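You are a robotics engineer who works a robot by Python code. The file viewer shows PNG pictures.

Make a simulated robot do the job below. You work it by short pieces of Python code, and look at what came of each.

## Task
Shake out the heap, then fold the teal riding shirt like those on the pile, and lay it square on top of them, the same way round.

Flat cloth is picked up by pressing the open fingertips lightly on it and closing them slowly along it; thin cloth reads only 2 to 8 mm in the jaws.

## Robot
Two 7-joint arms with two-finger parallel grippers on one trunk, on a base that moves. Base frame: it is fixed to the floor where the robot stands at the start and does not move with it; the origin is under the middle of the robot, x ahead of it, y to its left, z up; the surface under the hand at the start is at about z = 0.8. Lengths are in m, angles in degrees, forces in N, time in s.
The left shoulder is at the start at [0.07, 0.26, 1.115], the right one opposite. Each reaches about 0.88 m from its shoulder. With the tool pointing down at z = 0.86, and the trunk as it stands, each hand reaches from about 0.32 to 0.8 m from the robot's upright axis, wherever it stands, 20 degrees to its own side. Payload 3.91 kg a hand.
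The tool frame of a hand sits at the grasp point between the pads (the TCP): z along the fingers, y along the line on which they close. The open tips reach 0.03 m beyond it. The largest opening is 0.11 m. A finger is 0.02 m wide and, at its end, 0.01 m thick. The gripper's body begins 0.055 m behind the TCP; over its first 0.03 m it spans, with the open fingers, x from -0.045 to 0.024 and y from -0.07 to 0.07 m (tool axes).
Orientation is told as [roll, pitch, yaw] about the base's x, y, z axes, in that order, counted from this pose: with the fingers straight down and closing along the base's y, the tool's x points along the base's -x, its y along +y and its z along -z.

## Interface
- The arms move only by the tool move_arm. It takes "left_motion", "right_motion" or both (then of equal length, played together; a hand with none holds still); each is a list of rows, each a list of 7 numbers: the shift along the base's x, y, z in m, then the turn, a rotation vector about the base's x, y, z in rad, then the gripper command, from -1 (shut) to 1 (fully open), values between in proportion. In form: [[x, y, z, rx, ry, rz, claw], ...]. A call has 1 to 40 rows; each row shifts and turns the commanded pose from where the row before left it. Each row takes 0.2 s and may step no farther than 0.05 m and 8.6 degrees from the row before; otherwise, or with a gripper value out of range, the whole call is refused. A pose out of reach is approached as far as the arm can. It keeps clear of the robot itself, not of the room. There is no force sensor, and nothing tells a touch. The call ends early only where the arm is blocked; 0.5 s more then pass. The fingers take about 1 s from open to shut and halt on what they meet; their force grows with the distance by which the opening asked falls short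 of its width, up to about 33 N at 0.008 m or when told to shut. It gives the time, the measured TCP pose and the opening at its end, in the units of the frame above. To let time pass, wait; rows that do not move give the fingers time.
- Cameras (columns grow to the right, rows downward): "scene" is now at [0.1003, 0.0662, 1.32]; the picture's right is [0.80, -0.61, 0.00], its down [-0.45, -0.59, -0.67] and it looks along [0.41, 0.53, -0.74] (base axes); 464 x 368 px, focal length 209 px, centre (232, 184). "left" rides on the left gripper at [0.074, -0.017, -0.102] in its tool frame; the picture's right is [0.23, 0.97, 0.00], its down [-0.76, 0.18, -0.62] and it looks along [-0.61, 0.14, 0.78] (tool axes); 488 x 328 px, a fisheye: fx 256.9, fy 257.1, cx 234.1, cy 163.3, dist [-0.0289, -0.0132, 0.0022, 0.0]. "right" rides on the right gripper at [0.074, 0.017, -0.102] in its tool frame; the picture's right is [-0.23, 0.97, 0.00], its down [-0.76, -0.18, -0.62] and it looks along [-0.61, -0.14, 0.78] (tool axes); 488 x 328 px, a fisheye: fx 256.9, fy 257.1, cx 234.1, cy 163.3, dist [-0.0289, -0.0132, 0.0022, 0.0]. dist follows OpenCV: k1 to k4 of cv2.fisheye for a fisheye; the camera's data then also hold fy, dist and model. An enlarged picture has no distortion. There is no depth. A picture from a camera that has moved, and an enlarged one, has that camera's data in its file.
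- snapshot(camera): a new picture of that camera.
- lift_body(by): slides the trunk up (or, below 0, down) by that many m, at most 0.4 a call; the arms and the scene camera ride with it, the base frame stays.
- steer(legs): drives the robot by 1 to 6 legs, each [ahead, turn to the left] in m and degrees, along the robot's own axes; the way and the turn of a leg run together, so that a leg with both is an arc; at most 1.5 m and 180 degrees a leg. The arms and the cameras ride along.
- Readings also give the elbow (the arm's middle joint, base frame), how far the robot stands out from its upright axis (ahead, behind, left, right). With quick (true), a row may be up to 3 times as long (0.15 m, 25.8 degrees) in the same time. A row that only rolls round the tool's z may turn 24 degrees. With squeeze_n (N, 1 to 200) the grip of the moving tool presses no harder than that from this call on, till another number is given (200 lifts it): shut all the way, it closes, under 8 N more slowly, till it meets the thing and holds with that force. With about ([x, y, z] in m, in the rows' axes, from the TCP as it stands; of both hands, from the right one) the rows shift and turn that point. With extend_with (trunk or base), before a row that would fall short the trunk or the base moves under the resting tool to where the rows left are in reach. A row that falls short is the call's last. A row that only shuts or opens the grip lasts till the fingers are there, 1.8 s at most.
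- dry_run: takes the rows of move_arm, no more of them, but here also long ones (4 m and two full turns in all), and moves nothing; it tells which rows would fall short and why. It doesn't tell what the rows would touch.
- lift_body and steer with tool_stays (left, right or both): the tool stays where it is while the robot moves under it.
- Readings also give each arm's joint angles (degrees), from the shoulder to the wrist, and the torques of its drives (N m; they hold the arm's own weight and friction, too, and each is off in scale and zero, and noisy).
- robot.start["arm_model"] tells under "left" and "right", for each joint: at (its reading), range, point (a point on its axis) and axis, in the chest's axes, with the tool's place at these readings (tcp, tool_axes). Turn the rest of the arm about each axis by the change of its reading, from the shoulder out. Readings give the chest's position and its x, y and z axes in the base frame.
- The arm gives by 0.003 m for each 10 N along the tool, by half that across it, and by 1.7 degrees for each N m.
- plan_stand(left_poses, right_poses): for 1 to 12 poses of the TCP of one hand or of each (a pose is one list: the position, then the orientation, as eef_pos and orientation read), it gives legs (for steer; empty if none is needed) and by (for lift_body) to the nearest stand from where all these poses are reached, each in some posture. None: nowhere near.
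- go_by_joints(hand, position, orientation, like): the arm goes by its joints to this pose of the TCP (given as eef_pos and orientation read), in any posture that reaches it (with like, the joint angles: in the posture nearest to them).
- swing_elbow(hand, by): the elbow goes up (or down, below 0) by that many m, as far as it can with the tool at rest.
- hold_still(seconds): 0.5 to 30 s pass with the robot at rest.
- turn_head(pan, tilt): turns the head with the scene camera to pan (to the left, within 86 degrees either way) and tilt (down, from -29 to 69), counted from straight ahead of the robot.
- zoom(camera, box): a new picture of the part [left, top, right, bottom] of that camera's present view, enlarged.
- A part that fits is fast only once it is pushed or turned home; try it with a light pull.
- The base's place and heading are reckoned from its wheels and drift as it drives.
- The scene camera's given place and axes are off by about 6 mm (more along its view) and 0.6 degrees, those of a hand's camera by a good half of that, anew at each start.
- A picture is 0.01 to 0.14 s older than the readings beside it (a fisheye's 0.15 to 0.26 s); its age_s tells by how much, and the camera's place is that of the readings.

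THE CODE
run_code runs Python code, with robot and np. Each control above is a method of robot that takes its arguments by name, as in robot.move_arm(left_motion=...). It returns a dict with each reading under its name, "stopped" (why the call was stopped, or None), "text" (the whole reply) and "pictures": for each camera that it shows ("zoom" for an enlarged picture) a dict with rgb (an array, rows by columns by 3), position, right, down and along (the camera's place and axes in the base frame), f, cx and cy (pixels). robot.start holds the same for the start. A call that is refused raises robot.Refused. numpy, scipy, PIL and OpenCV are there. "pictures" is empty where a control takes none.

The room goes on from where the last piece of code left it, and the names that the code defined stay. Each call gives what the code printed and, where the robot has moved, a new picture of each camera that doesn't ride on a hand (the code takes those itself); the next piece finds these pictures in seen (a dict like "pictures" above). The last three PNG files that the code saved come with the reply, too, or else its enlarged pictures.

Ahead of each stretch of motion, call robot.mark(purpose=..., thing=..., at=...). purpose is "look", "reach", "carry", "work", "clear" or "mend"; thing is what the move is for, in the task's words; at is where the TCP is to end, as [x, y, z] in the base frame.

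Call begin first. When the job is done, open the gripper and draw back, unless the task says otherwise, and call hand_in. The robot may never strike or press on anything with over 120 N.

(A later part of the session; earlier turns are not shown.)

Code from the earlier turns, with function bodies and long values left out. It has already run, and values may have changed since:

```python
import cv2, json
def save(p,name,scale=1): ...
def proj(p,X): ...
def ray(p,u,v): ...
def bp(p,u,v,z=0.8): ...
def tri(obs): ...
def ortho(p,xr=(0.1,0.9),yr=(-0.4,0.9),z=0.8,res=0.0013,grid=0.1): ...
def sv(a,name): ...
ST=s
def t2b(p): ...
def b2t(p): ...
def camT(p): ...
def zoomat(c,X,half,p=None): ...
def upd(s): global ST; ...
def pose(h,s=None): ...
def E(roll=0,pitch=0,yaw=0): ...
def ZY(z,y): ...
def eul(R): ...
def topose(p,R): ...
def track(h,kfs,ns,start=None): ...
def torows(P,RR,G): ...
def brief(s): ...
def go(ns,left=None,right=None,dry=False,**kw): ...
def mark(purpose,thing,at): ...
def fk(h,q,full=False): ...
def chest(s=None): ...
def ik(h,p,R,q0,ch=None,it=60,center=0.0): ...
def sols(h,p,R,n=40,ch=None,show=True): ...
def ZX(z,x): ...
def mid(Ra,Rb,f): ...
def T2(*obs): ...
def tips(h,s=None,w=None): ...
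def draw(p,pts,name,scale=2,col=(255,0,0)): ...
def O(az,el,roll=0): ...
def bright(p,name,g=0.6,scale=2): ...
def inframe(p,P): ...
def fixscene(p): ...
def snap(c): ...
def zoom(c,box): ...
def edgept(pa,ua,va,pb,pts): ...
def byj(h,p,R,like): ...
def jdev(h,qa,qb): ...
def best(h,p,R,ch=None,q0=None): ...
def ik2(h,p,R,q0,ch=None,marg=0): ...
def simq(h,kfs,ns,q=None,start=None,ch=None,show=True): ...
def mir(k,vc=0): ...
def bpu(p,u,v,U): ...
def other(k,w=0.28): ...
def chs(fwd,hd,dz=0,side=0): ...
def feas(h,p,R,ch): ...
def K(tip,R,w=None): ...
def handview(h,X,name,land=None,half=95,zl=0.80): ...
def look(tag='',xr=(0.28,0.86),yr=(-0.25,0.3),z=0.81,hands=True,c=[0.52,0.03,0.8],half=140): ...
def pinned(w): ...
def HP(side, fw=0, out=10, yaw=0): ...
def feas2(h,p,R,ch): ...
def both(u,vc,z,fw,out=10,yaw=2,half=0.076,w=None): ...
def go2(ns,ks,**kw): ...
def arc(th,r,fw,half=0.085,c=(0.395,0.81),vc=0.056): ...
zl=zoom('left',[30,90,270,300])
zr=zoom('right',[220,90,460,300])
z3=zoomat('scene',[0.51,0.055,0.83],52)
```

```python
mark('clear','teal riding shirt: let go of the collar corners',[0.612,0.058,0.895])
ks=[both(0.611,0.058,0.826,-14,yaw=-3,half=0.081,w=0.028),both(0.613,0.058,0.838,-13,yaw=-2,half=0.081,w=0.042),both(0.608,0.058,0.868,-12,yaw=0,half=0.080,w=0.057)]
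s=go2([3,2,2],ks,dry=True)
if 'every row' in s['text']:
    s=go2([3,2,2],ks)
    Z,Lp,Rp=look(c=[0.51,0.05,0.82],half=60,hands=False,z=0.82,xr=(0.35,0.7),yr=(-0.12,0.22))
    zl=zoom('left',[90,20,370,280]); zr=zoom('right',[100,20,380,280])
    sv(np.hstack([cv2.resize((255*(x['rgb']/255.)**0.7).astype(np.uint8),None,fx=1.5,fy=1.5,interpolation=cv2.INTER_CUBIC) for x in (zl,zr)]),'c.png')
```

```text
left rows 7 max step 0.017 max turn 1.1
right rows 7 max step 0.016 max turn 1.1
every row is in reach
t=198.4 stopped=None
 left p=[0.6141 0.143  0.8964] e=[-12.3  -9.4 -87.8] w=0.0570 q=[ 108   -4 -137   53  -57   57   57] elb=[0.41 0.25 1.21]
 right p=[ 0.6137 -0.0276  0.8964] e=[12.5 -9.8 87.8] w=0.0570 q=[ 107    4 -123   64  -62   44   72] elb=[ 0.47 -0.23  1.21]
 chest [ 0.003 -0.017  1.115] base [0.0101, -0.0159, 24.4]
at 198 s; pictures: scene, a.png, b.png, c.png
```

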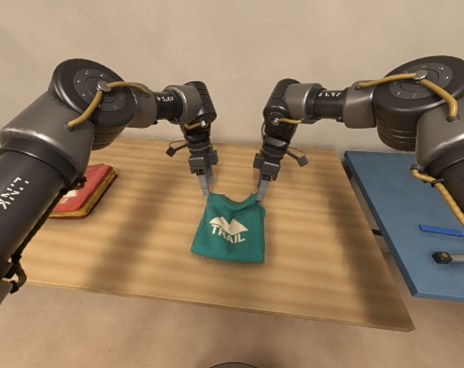

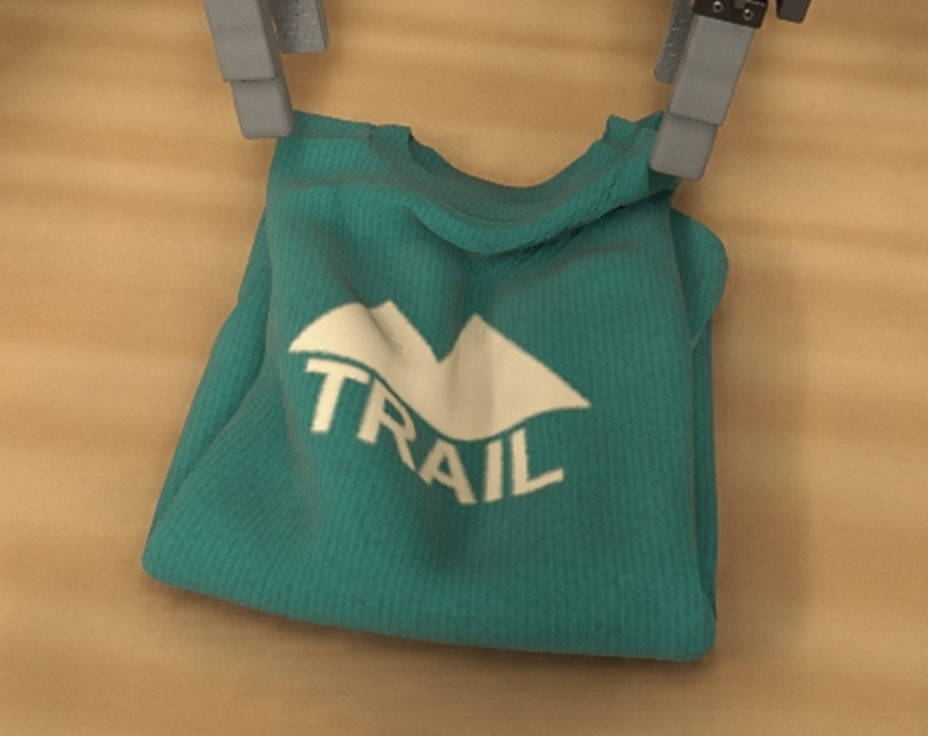

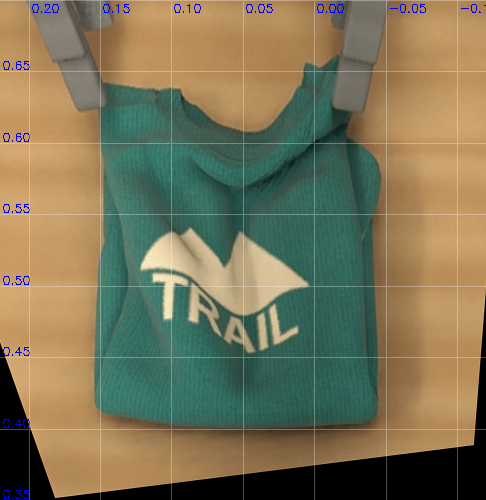

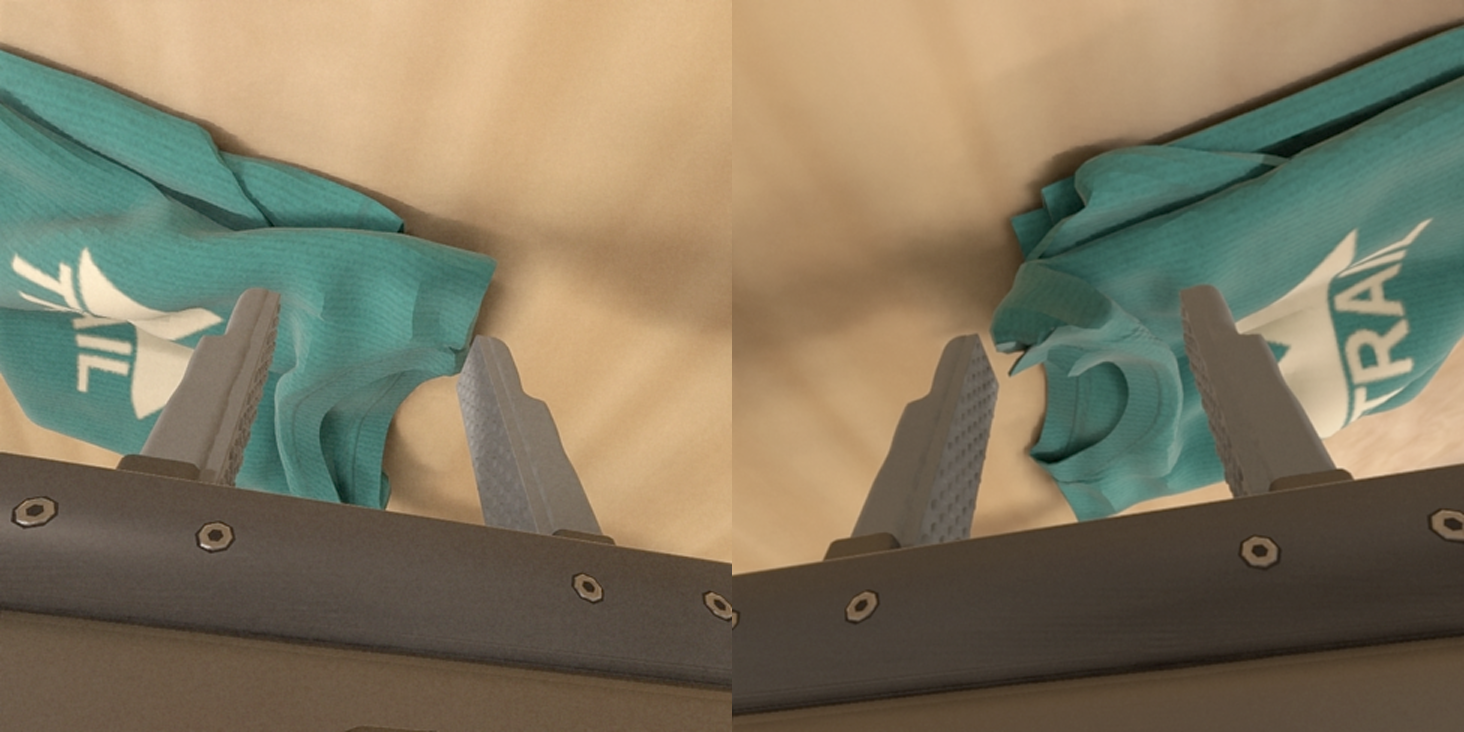

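```python
zl=zoom('left',[170,70,310,210]); zr=zoom('right',[160,60,300,200])
bright(zl,'a.png',0.7); bright(zr,'b.png',0.7)
z3=zoomat('scene',[0.56,0.055,0.83],42); bright(z3,'c.png',0.7)
```

```text
at 198 s; pictures: a.png, b.png, c.png
```

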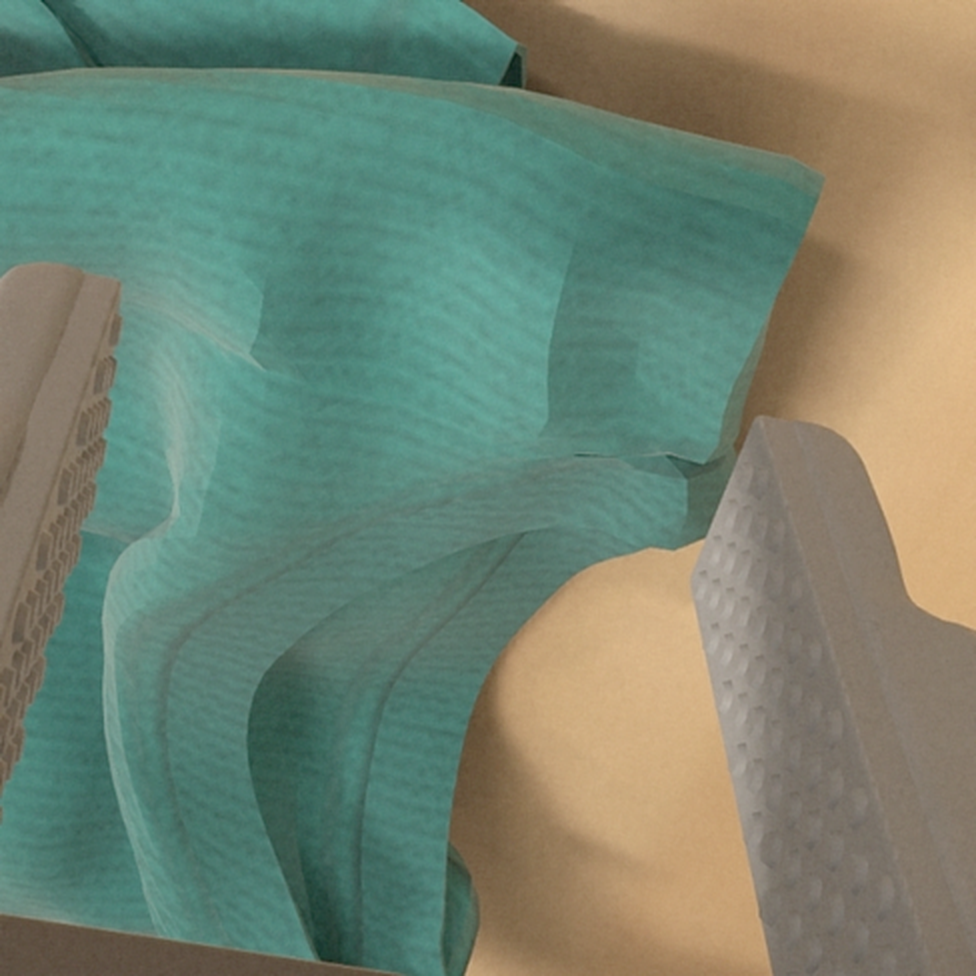

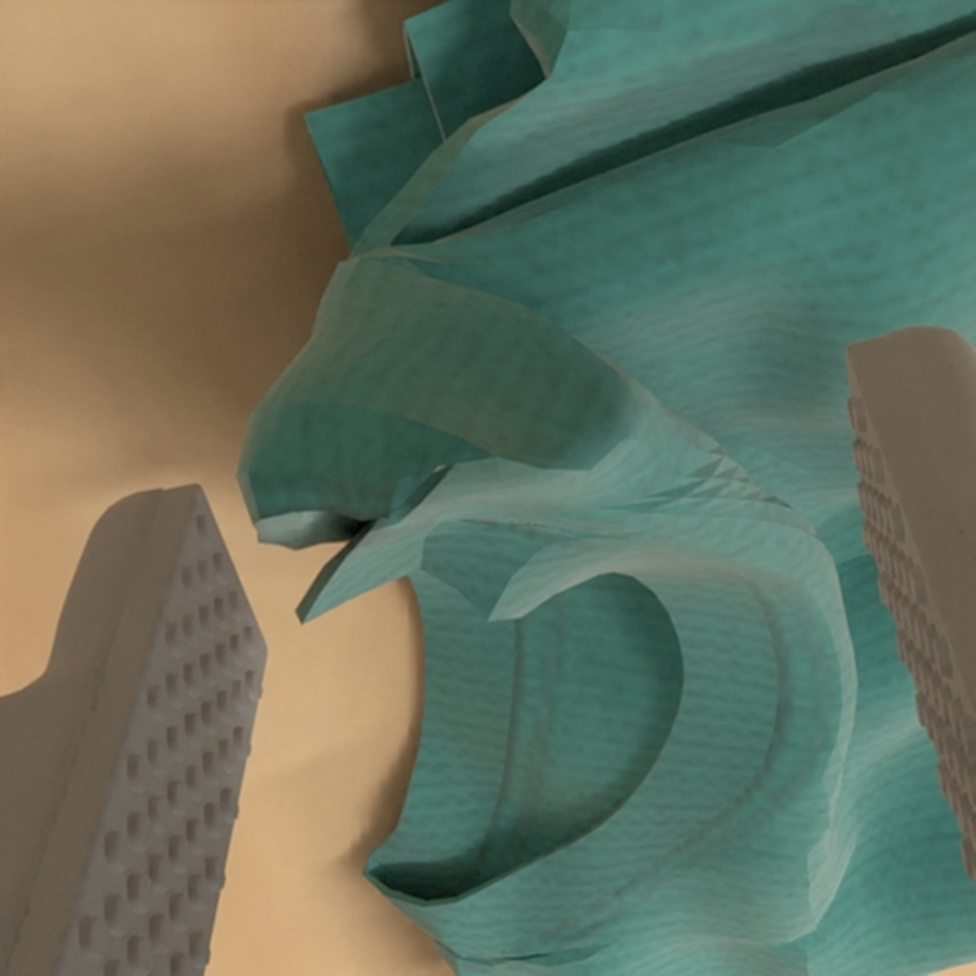

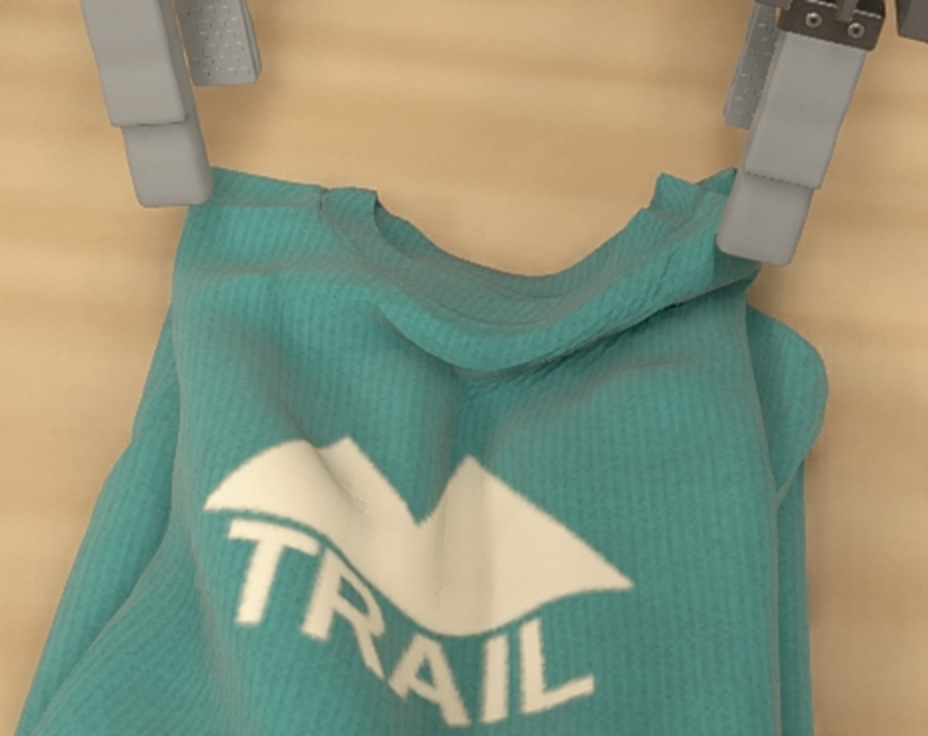

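```python
print('L shoulder corner'); T2((z3,211,167),(zl,823,178))
print('L collar tip'); T2((z3,377,191),(zl,672,548),(zr,366,872))
print('R collar tip'); T2((z3,661,173),(zr,302,622))
print('R shoulder'); T2((z3,736,168),(zr,258,530))
print('L hem', bp(zl,525/2,47/2,0.806).round(3))
print('R hem', bp(zr,306/2,116/2,0.803).round(3), bp(zr,405/2,22/2,0.806).round(3))
print('R bend', [bp(zr,345/2,260/2,z).round(3) for z in (0.815,0.825,0.835)])
print('collar back', [bp(zr,424/2,680/2,z).round(3) for z in (0.805,0.812,0.82)])
print('R sleeve'); print([bp(z3,828/2,385/2,z).round(3) for z in (0.81,0.82,0.83)])
for h in ('left','right'): print(h,tips(h).round(3))
```

```text
L shoulder corner
[0.6376 0.1475 0.8219] [array([-2.3,  2.2]), array([2.7, 9.2])]
L collar tip
[0.6423 0.0905 0.8145] [array([5.9, 1. ]), array([13.1, -3.8]), array([11.5,  4.1])]
R collar tip
[0.6332 0.006  0.8428] [array([-0.4, -0.6]), array([ 0.5, -1.9])]
R shoulder
[ 0.6317 -0.0153  0.8502] [array([-1.4, -2.1]), array([ 1.8, -7.3])]
L hem [0.601 0.144 0.806]
R hem [ 0.614 -0.031  0.803] [ 0.6   -0.038  0.806]
R bend [array([ 0.615, -0.019,  0.815]), array([ 0.615, -0.025,  0.825]), array([ 0.615, -0.03 ,  0.835])]
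collar back [array([0.625, 0.059, 0.805]), array([0.625, 0.052, 0.812]), array([0.624, 0.044, 0.82 ])]
R sleeve
[array([ 0.584, -0.048,  0.81 ]), array([ 0.576, -0.047,  0.82 ]), array([ 0.567, -0.046,  0.83 ])]
left [[0.635 0.148 0.86 ]
 [0.636 0.128 0.863]
 [0.646 0.128 0.861]
 [0.645 0.148 0.858]
 [0.58  0.148 0.872]
 [0.58  0.128 0.875]
 [0.571 0.128 0.877]
 [0.57  0.148 0.874]]
right [[ 0.579 -0.032  0.872]
 [ 0.58  -0.013  0.875]
 [ 0.57  -0.013  0.877]
 [ 0.569 -0.032  0.874]
 [ 0.635 -0.032  0.86 ]
 [ 0.636 -0.013  0.863]
 [ 0.645 -0.013  0.861]
 [ 0.645 -0.032  0.858]]
at 198 s; pictures: none, as the robot has not moved
```

```python
def nearK(uN,zN,t,w,vc=0.0575,half=0.0755,out=4,yaw=0,wc=None):
    # place by the inner tip of the near finger
    wc=w if wc is None else wc
    d=wc/2*np.cos(np.radians(t))
    return both(uN+d*np.cos(np.radians(yaw)),vc+d*np.sin(np.radians(yaw)),zN-wc/2*np.sin(np.radians(t)),-t,out=out,yaw=yaw,half=half,w=w)
ks=[nearK(0.571,0.858,8,0.08),nearK(0.570,0.8128,8,0.08)]
ks2=[nearK(0.570,0.812,11,0.055),nearK(0.570,0.8115,16,0.035),nearK(0.570,0.810,18,0.018),nearK(0.570,0.809,18,0.0,wc=0.007)]
s=go2([2,4,3,3,3,3],ks+ks2,dry=True)
if 'every row' in s['text']:
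    mark('reach','teal riding shirt: far corners of both halves',[0.615,0.058,0.837])
    s=go2([2,4],ks)
    z3=zoomat('scene',[0.53,0.055,0.83],55); bright(z3,'a.png',0.7)
    zl=zoom('left',[110,30,370,270]); zr=zoom('right',[100,30,360,270])
    bright(zl,'b.png',0.7); bright(zr,'c.png',0.7)
    for h in ('left','right'): print(h,tips(h).round(3)[[0,1,4,5]])
```

```text
left rows 18 max step 0.015 max turn 3.5
right rows 18 max step 0.015 max turn 3.7
every row is in reach
t=200.2 stopped=None
 left p=[0.6139 0.1353 0.8375] e=[ -8.   -4.4 -89.3] w=0.0801 q=[ 101   -5 -130   52  -63   42   54] elb=[0.42 0.24 1.16]
 right p=[ 0.6145 -0.0196  0.838 ] e=[ 8.1 -4.  89.3] w=0.0804 q=[ 103   -1 -128   63  -58   37   75] elb=[ 0.47 -0.2   1.18]
 chest [ 0.003 -0.017  1.116] base [0.0101, -0.0159, 24.4]
left [[0.649 0.143 0.802]
 [0.649 0.123 0.803]
 [0.57  0.143 0.813]
 [0.57  0.123 0.814]]
right [[ 0.57  -0.027  0.813]
 [ 0.571 -0.007  0.815]
 [ 0.65  -0.028  0.802]
 [ 0.65  -0.008  0.803]]
at 200 s; pictures: scene, a.png, b.png, c.png
```

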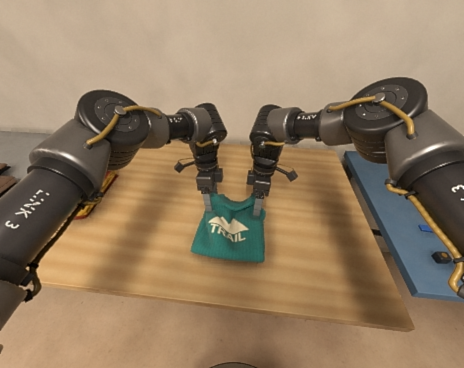

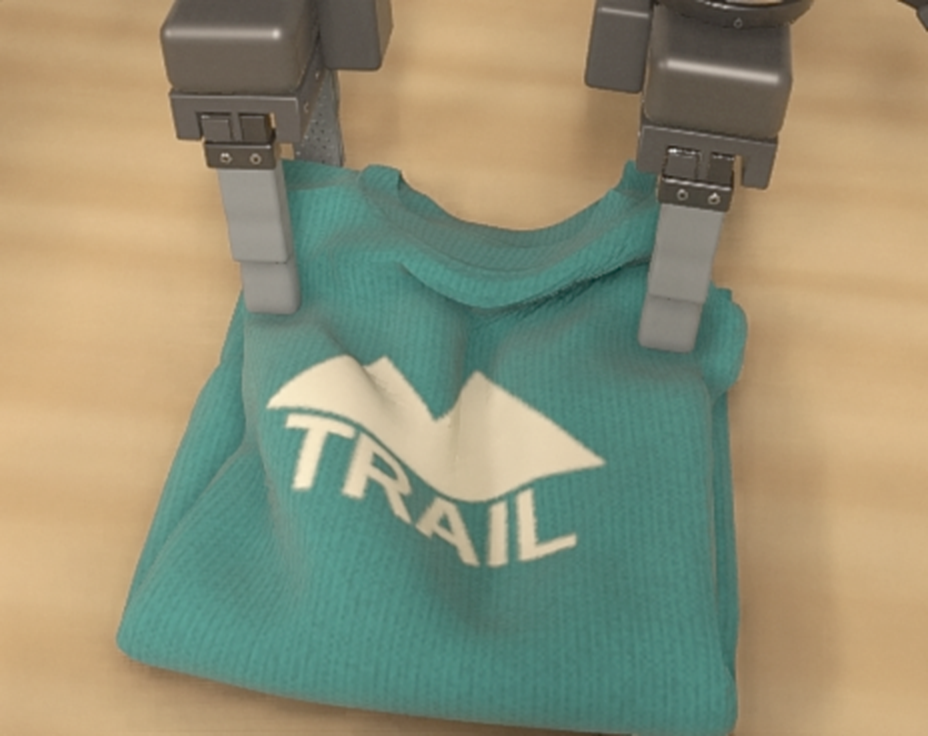

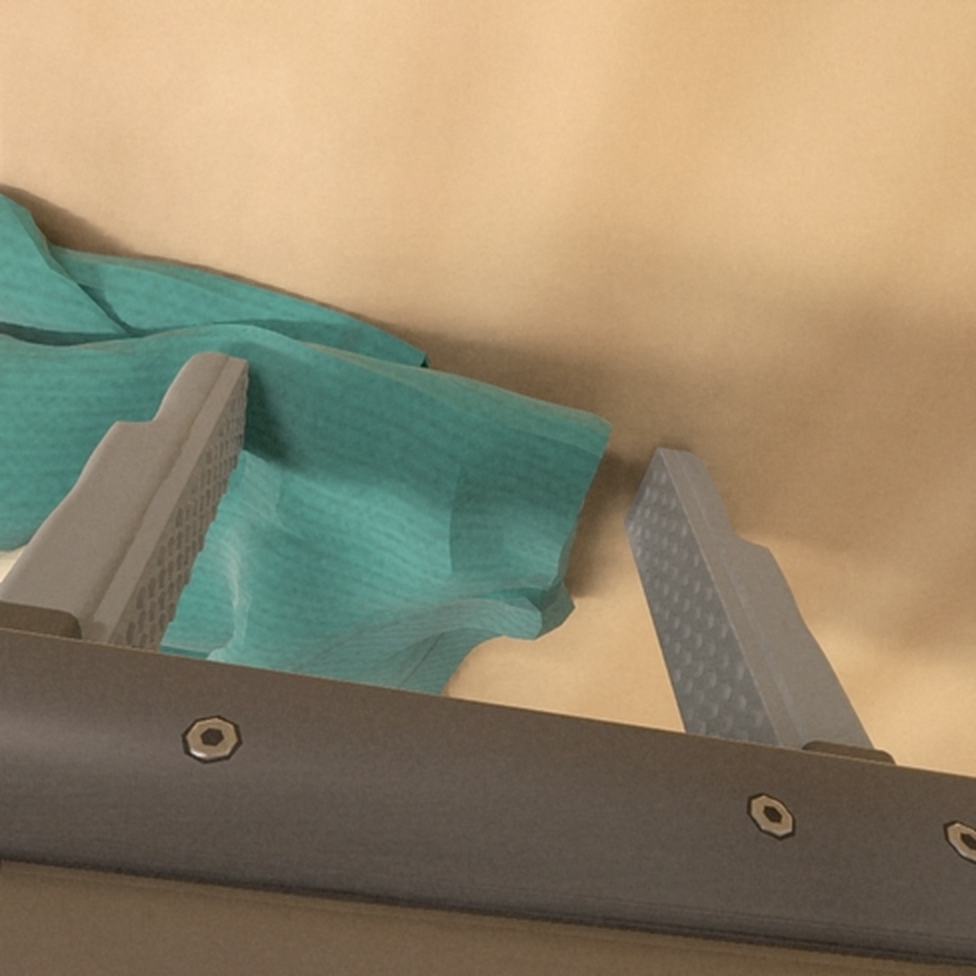

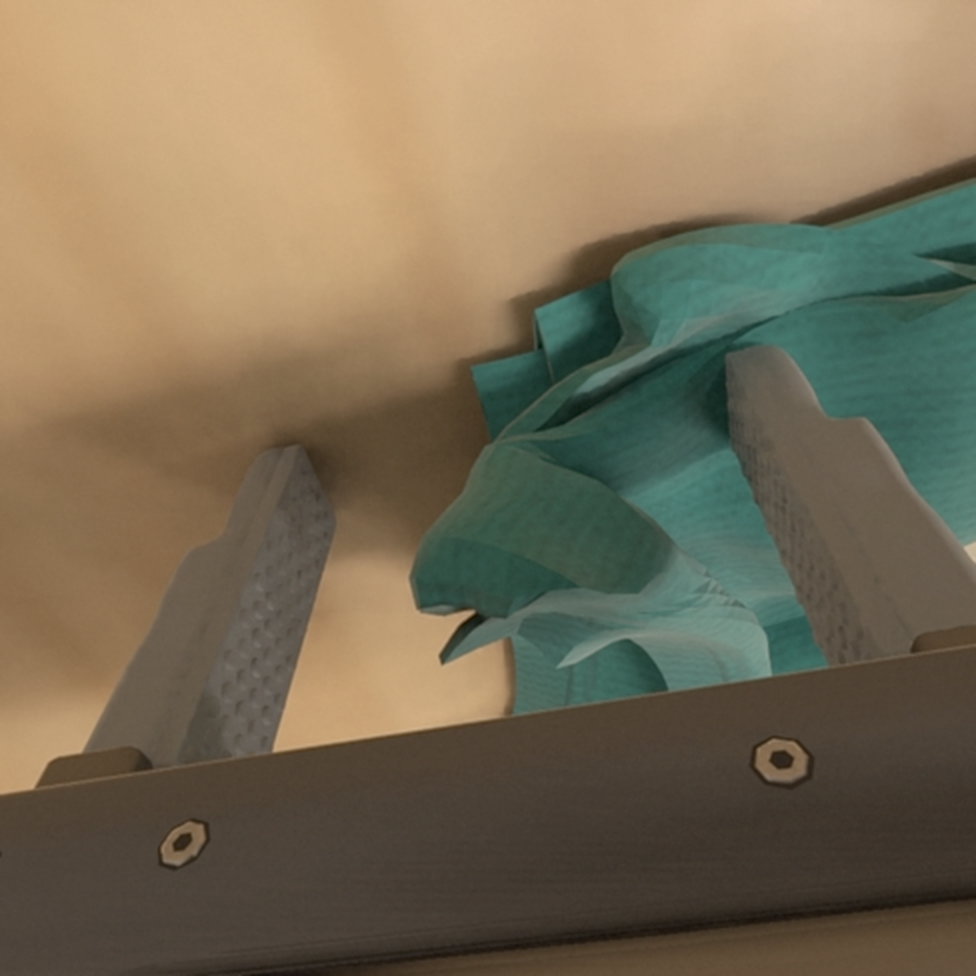

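```python
ks=[nearK(0.570,0.8098,9,0.058),nearK(0.570,0.8088,13,0.034)]
s=go2([3,3],ks)
z3=zoomat('scene',[0.53,0.055,0.83],55); bright(z3,'a.png',0.7)
zl=zoom('left',[150,50,330,230]); zr=zoom('right',[140,50,320,230])
bright(zl,'b.png',0.7); bright(zr,'c.png',0.7)
for h in ('left','right'): print(h,tips(h).round(4)[[0,1,4,5]])
```

```text
t=202.4 stopped=None
 left p=[0.5926 0.1355 0.8358] e=[-12.8  -3.6 -89.1] w=0.0339 q=[ 100   -5 -131   52  -66   46   53] elb=[0.42 0.23 1.16]
 right p=[ 0.5931 -0.0208  0.8362] e=[12.9 -3.9 89.1] w=0.0342 q=[ 102    0 -128   64  -60   40   75] elb=[ 0.47 -0.2   1.18]
 chest [ 0.002 -0.017  1.115] base [0.0101, -0.0159, 24.4]
left [[0.6024 0.1435 0.8022]
 [0.6027 0.1236 0.8035]
 [0.5693 0.1435 0.8097]
 [0.5696 0.1235 0.811 ]]
right [[ 0.5696 -0.0287  0.8102]
 [ 0.5699 -0.0087  0.8115]
 [ 0.6029 -0.0287  0.8025]
 [ 0.6032 -0.0087  0.8039]]
at 203 s; pictures: scene, a.png, b.png, c.png
```

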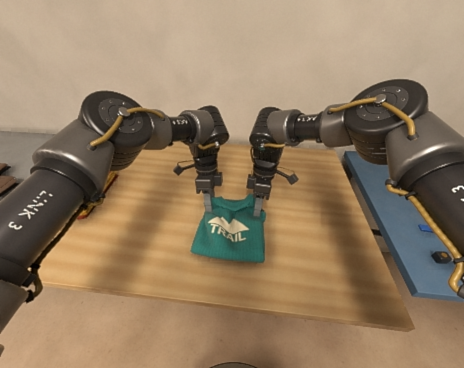

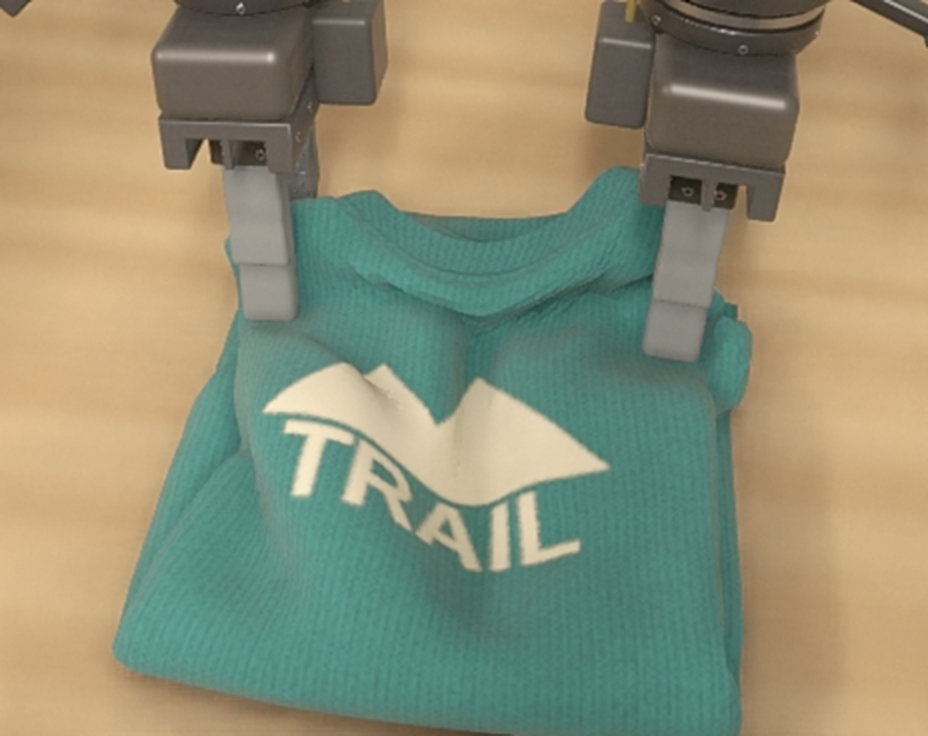

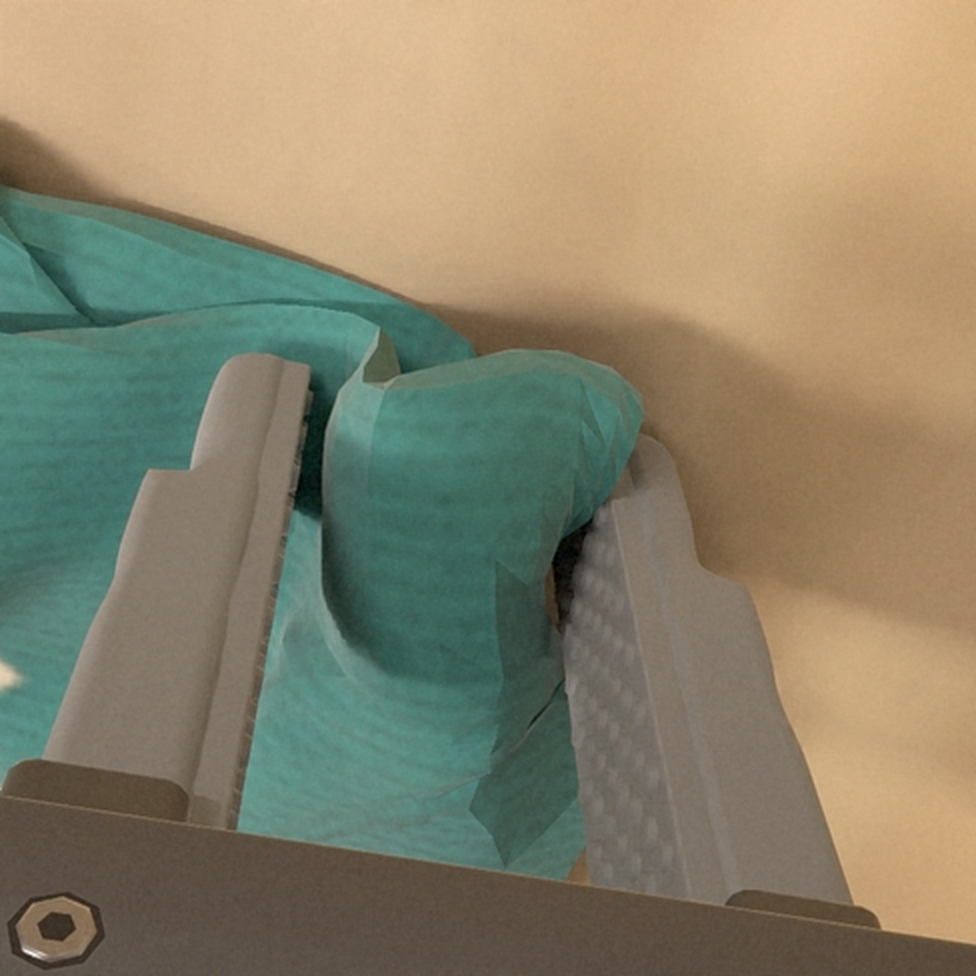

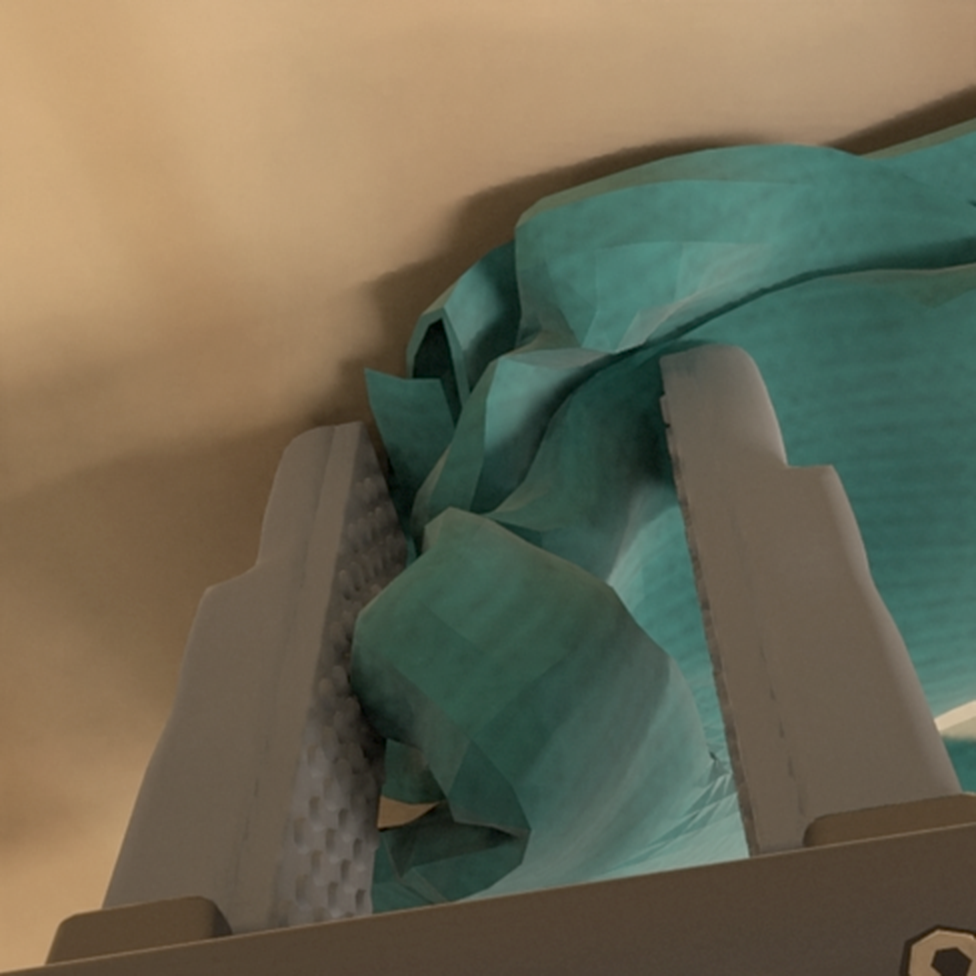

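```python
ks=[nearK(0.570,0.8065,15,0.019),nearK(0.570,0.8060,16,0.0,wc=0.008),nearK(0.570,0.8065,16,0.0,wc=0.008)]
s=go2([3,3,1],ks)
print(ST['left_grip_width'],ST['right_grip_width'])
mark('carry','folded teal riding shirt',[0.46,0.058,1.10])
s=go2([3],[nearK(0.564,0.852,12,0.0,wc=0.008)])
z3=zoomat('scene',[0.51,0.055,0.83],55); bright(z3,'a.png',0.7)
zl=zoom('left',[60,0,360,270]); zr=zoom('right',[110,0,410,270])
bright(zl,'b.png',0.7); bright(zr,'c.png',0.7)
```

```text
t=207.4 stopped=None
 left p=[0.583  0.1341 0.8362] e=[-16.   -4.1 -89.1] w=0.0096 q=[ 100   -6 -133   51  -67   50   51] elb=[0.42 0.23 1.16]
 right p=[ 0.5828 -0.0203  0.8366] e=[15.9 -4.  89.2] w=0.0087 q=[ 102   -1 -128   64  -60   44   74] elb=[ 0.47 -0.19  1.18]
 chest [ 1.000e-03 -1.800e-02  1.115e+00] base [0.0101, -0.0159, 24.4]
0.0096 0.0087
t=208.5 stopped=None
 left p=[0.5747 0.1365 0.8767] e=[-12.5  -3.8 -89.4] w=0.0093 q=[ 106   -1 -125   62  -70   42   56] elb=[0.41 0.26 1.2 ]
 right p=[ 0.5733 -0.0194  0.875 ] e=[12.4 -3.9 89.2] w=0.0084 q=[ 107    3 -122   73  -63   38   79] elb=[ 0.47 -0.22  1.21]
 chest [ 0.003 -0.017  1.115] base [0.01, -0.016, 24.4]
at 209 s; pictures: scene, a.png, b.png, c.png
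```

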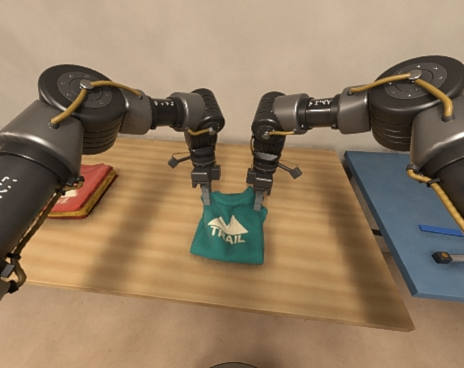

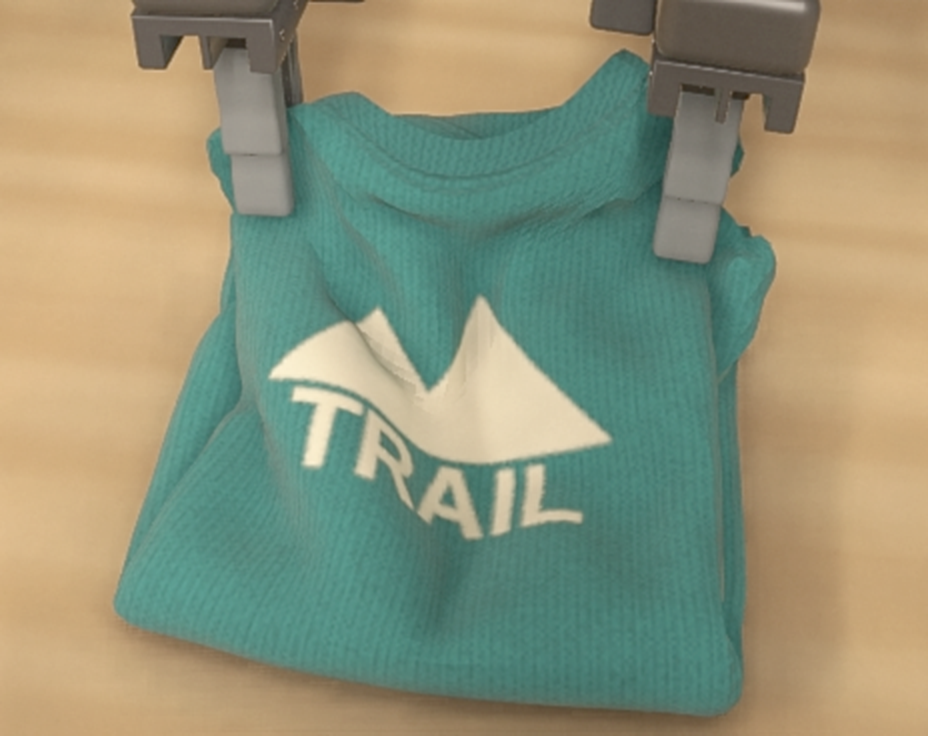

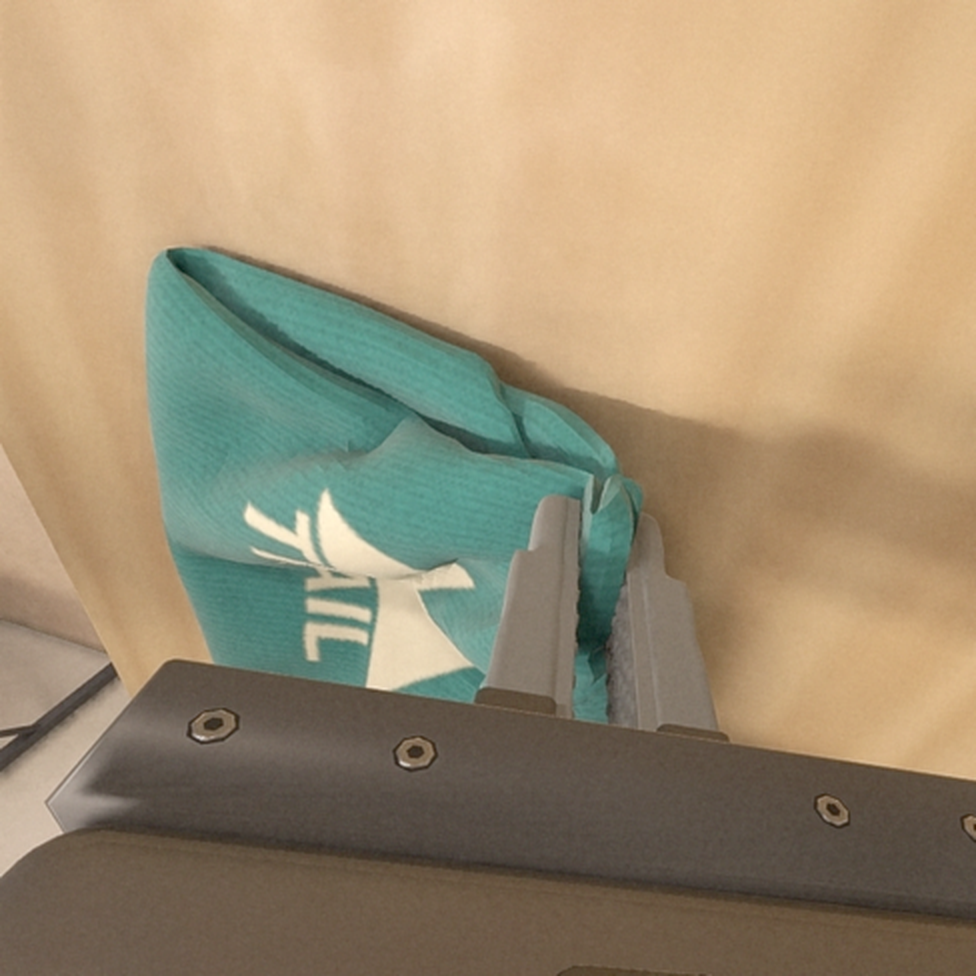

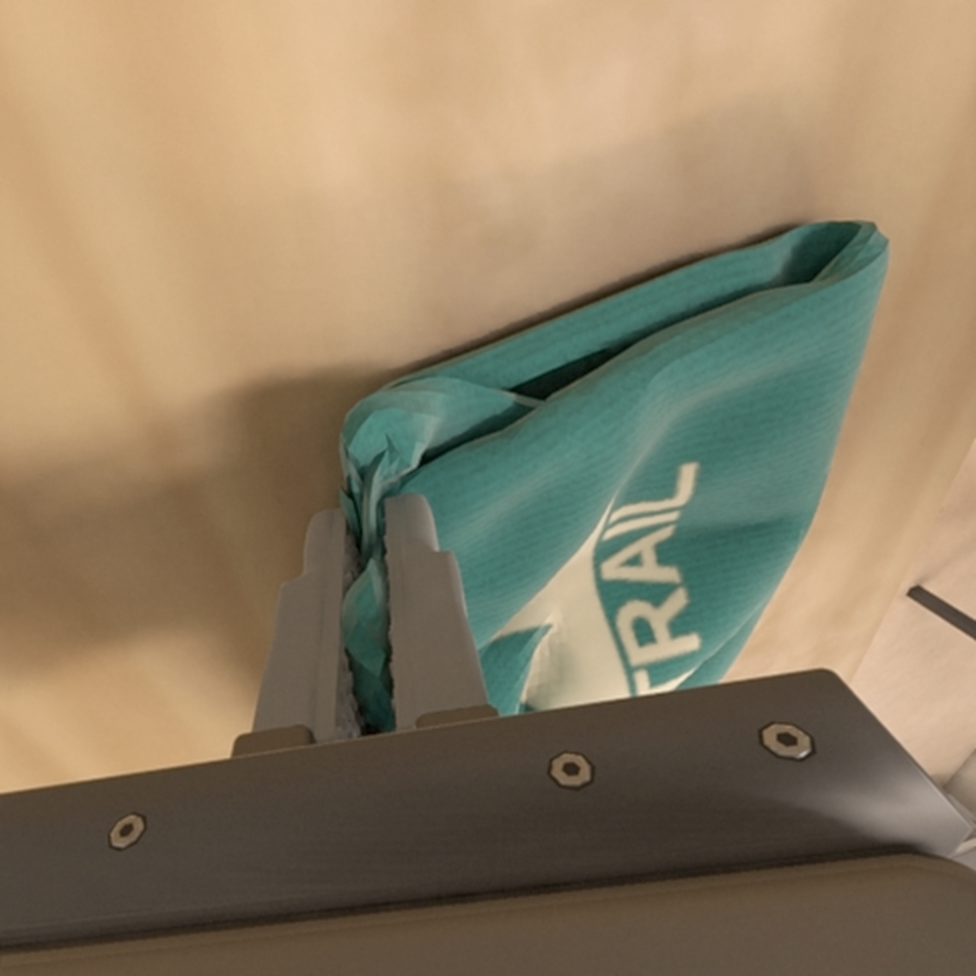

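```python
zl=zoom('left',[190,100,290,200]); zr=zoom('right',[180,95,280,195])
bright(zl,'b.png',0.7); bright(zr,'c.png',0.7)
```

```text
at 209 s; pictures: b.png, c.png
```

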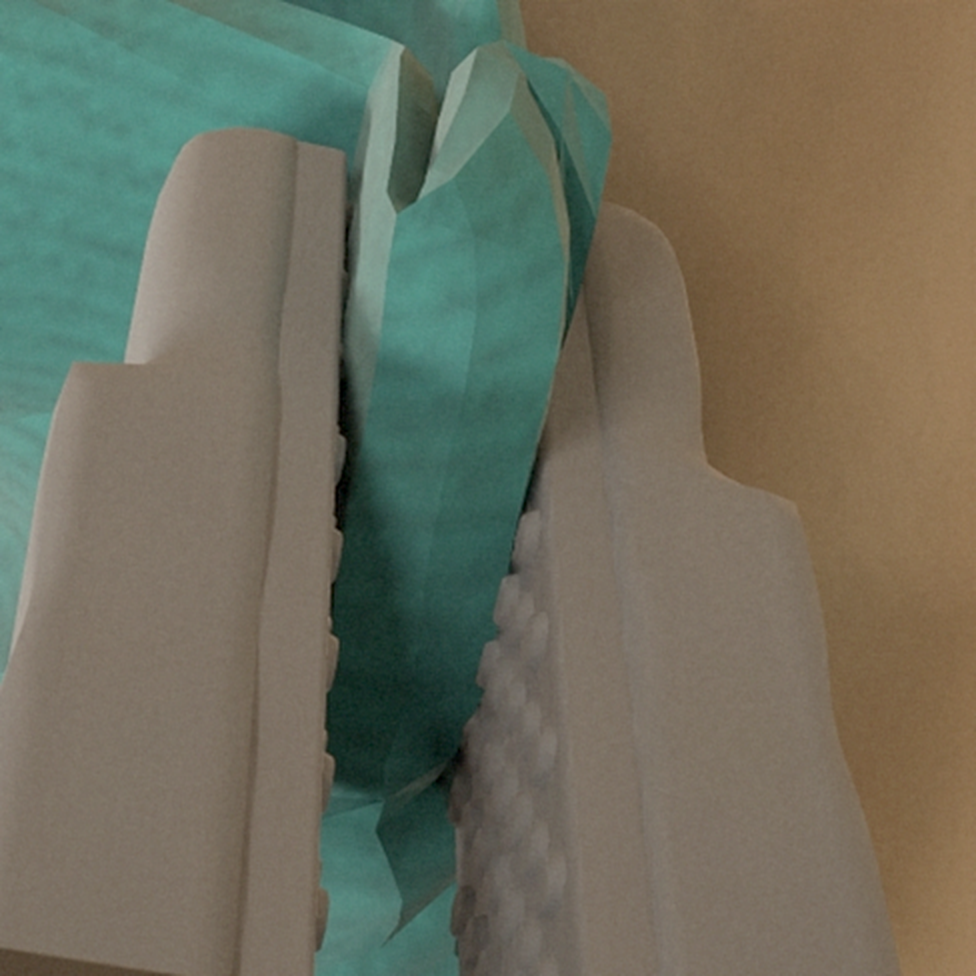

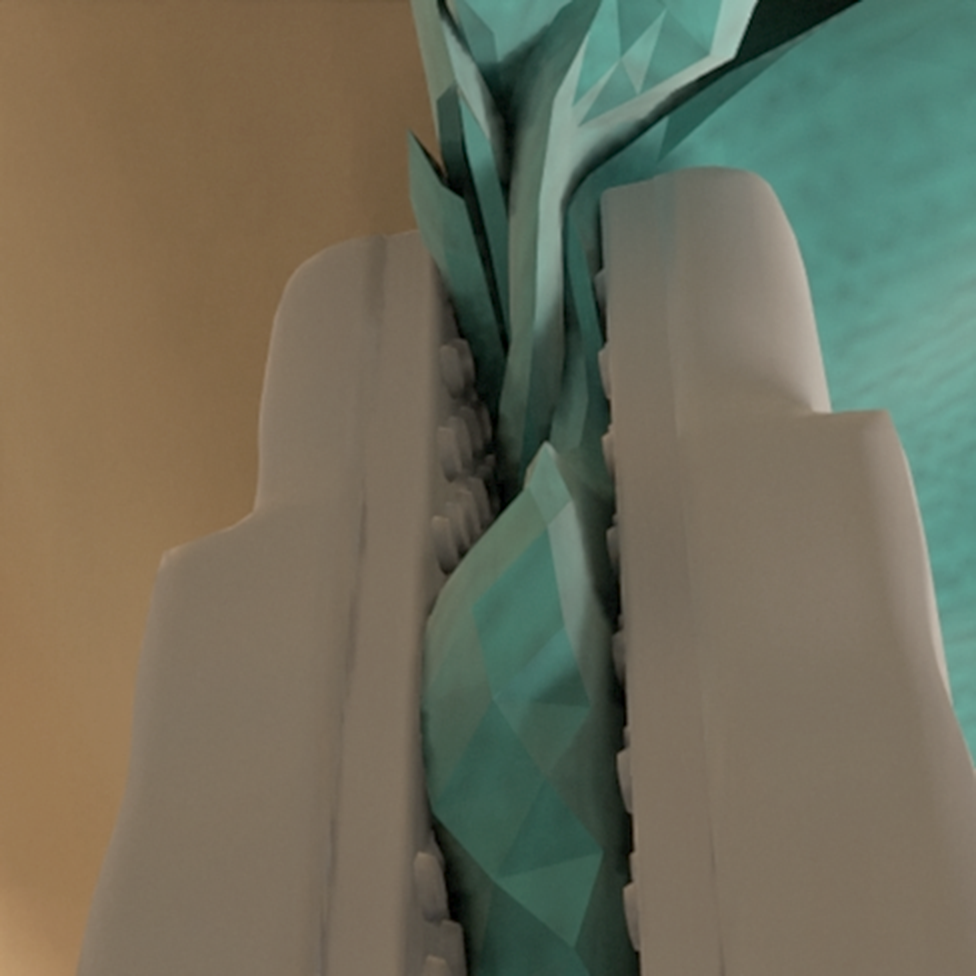

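```python
ks=[both(0.545,0.0575,0.895,-8,out=6,yaw=0,half=0.077),both(0.505,0.0575,0.94,-4,out=8,yaw=0,half=0.078)]
s=go2([2,3],ks)
z3=zoomat('scene',[0.46,0.055,0.87],70); bright(z3,'a.png',0.7)
zl=zoom('left',[60,0,360,270]); zr=zoom('right',[110,0,410,270])
bright(zl,'b.png',0.7); bright(zr,'c.png',0.7)
```

```text
t=210.2 stopped=None
 left p=[0.5067 0.1389 0.9696] e=[ -4.2  -7.8 -89.4] w=0.0093 q=[ 116   16 -109   96  -69   30   76] elb=[0.37 0.36 1.27]
 right p=[ 0.507  -0.0249  0.97  ] e=[ 3.9 -7.8 89.1] w=0.0084 q=[ 118   14 -110  101  -63   27   98] elb=[ 0.44 -0.29  1.28]
 chest [ 0.003 -0.017  1.114] base [0.0101, -0.0159, 24.4]
at 211 s; pictures: scene, a.png, b.png, c.png
```

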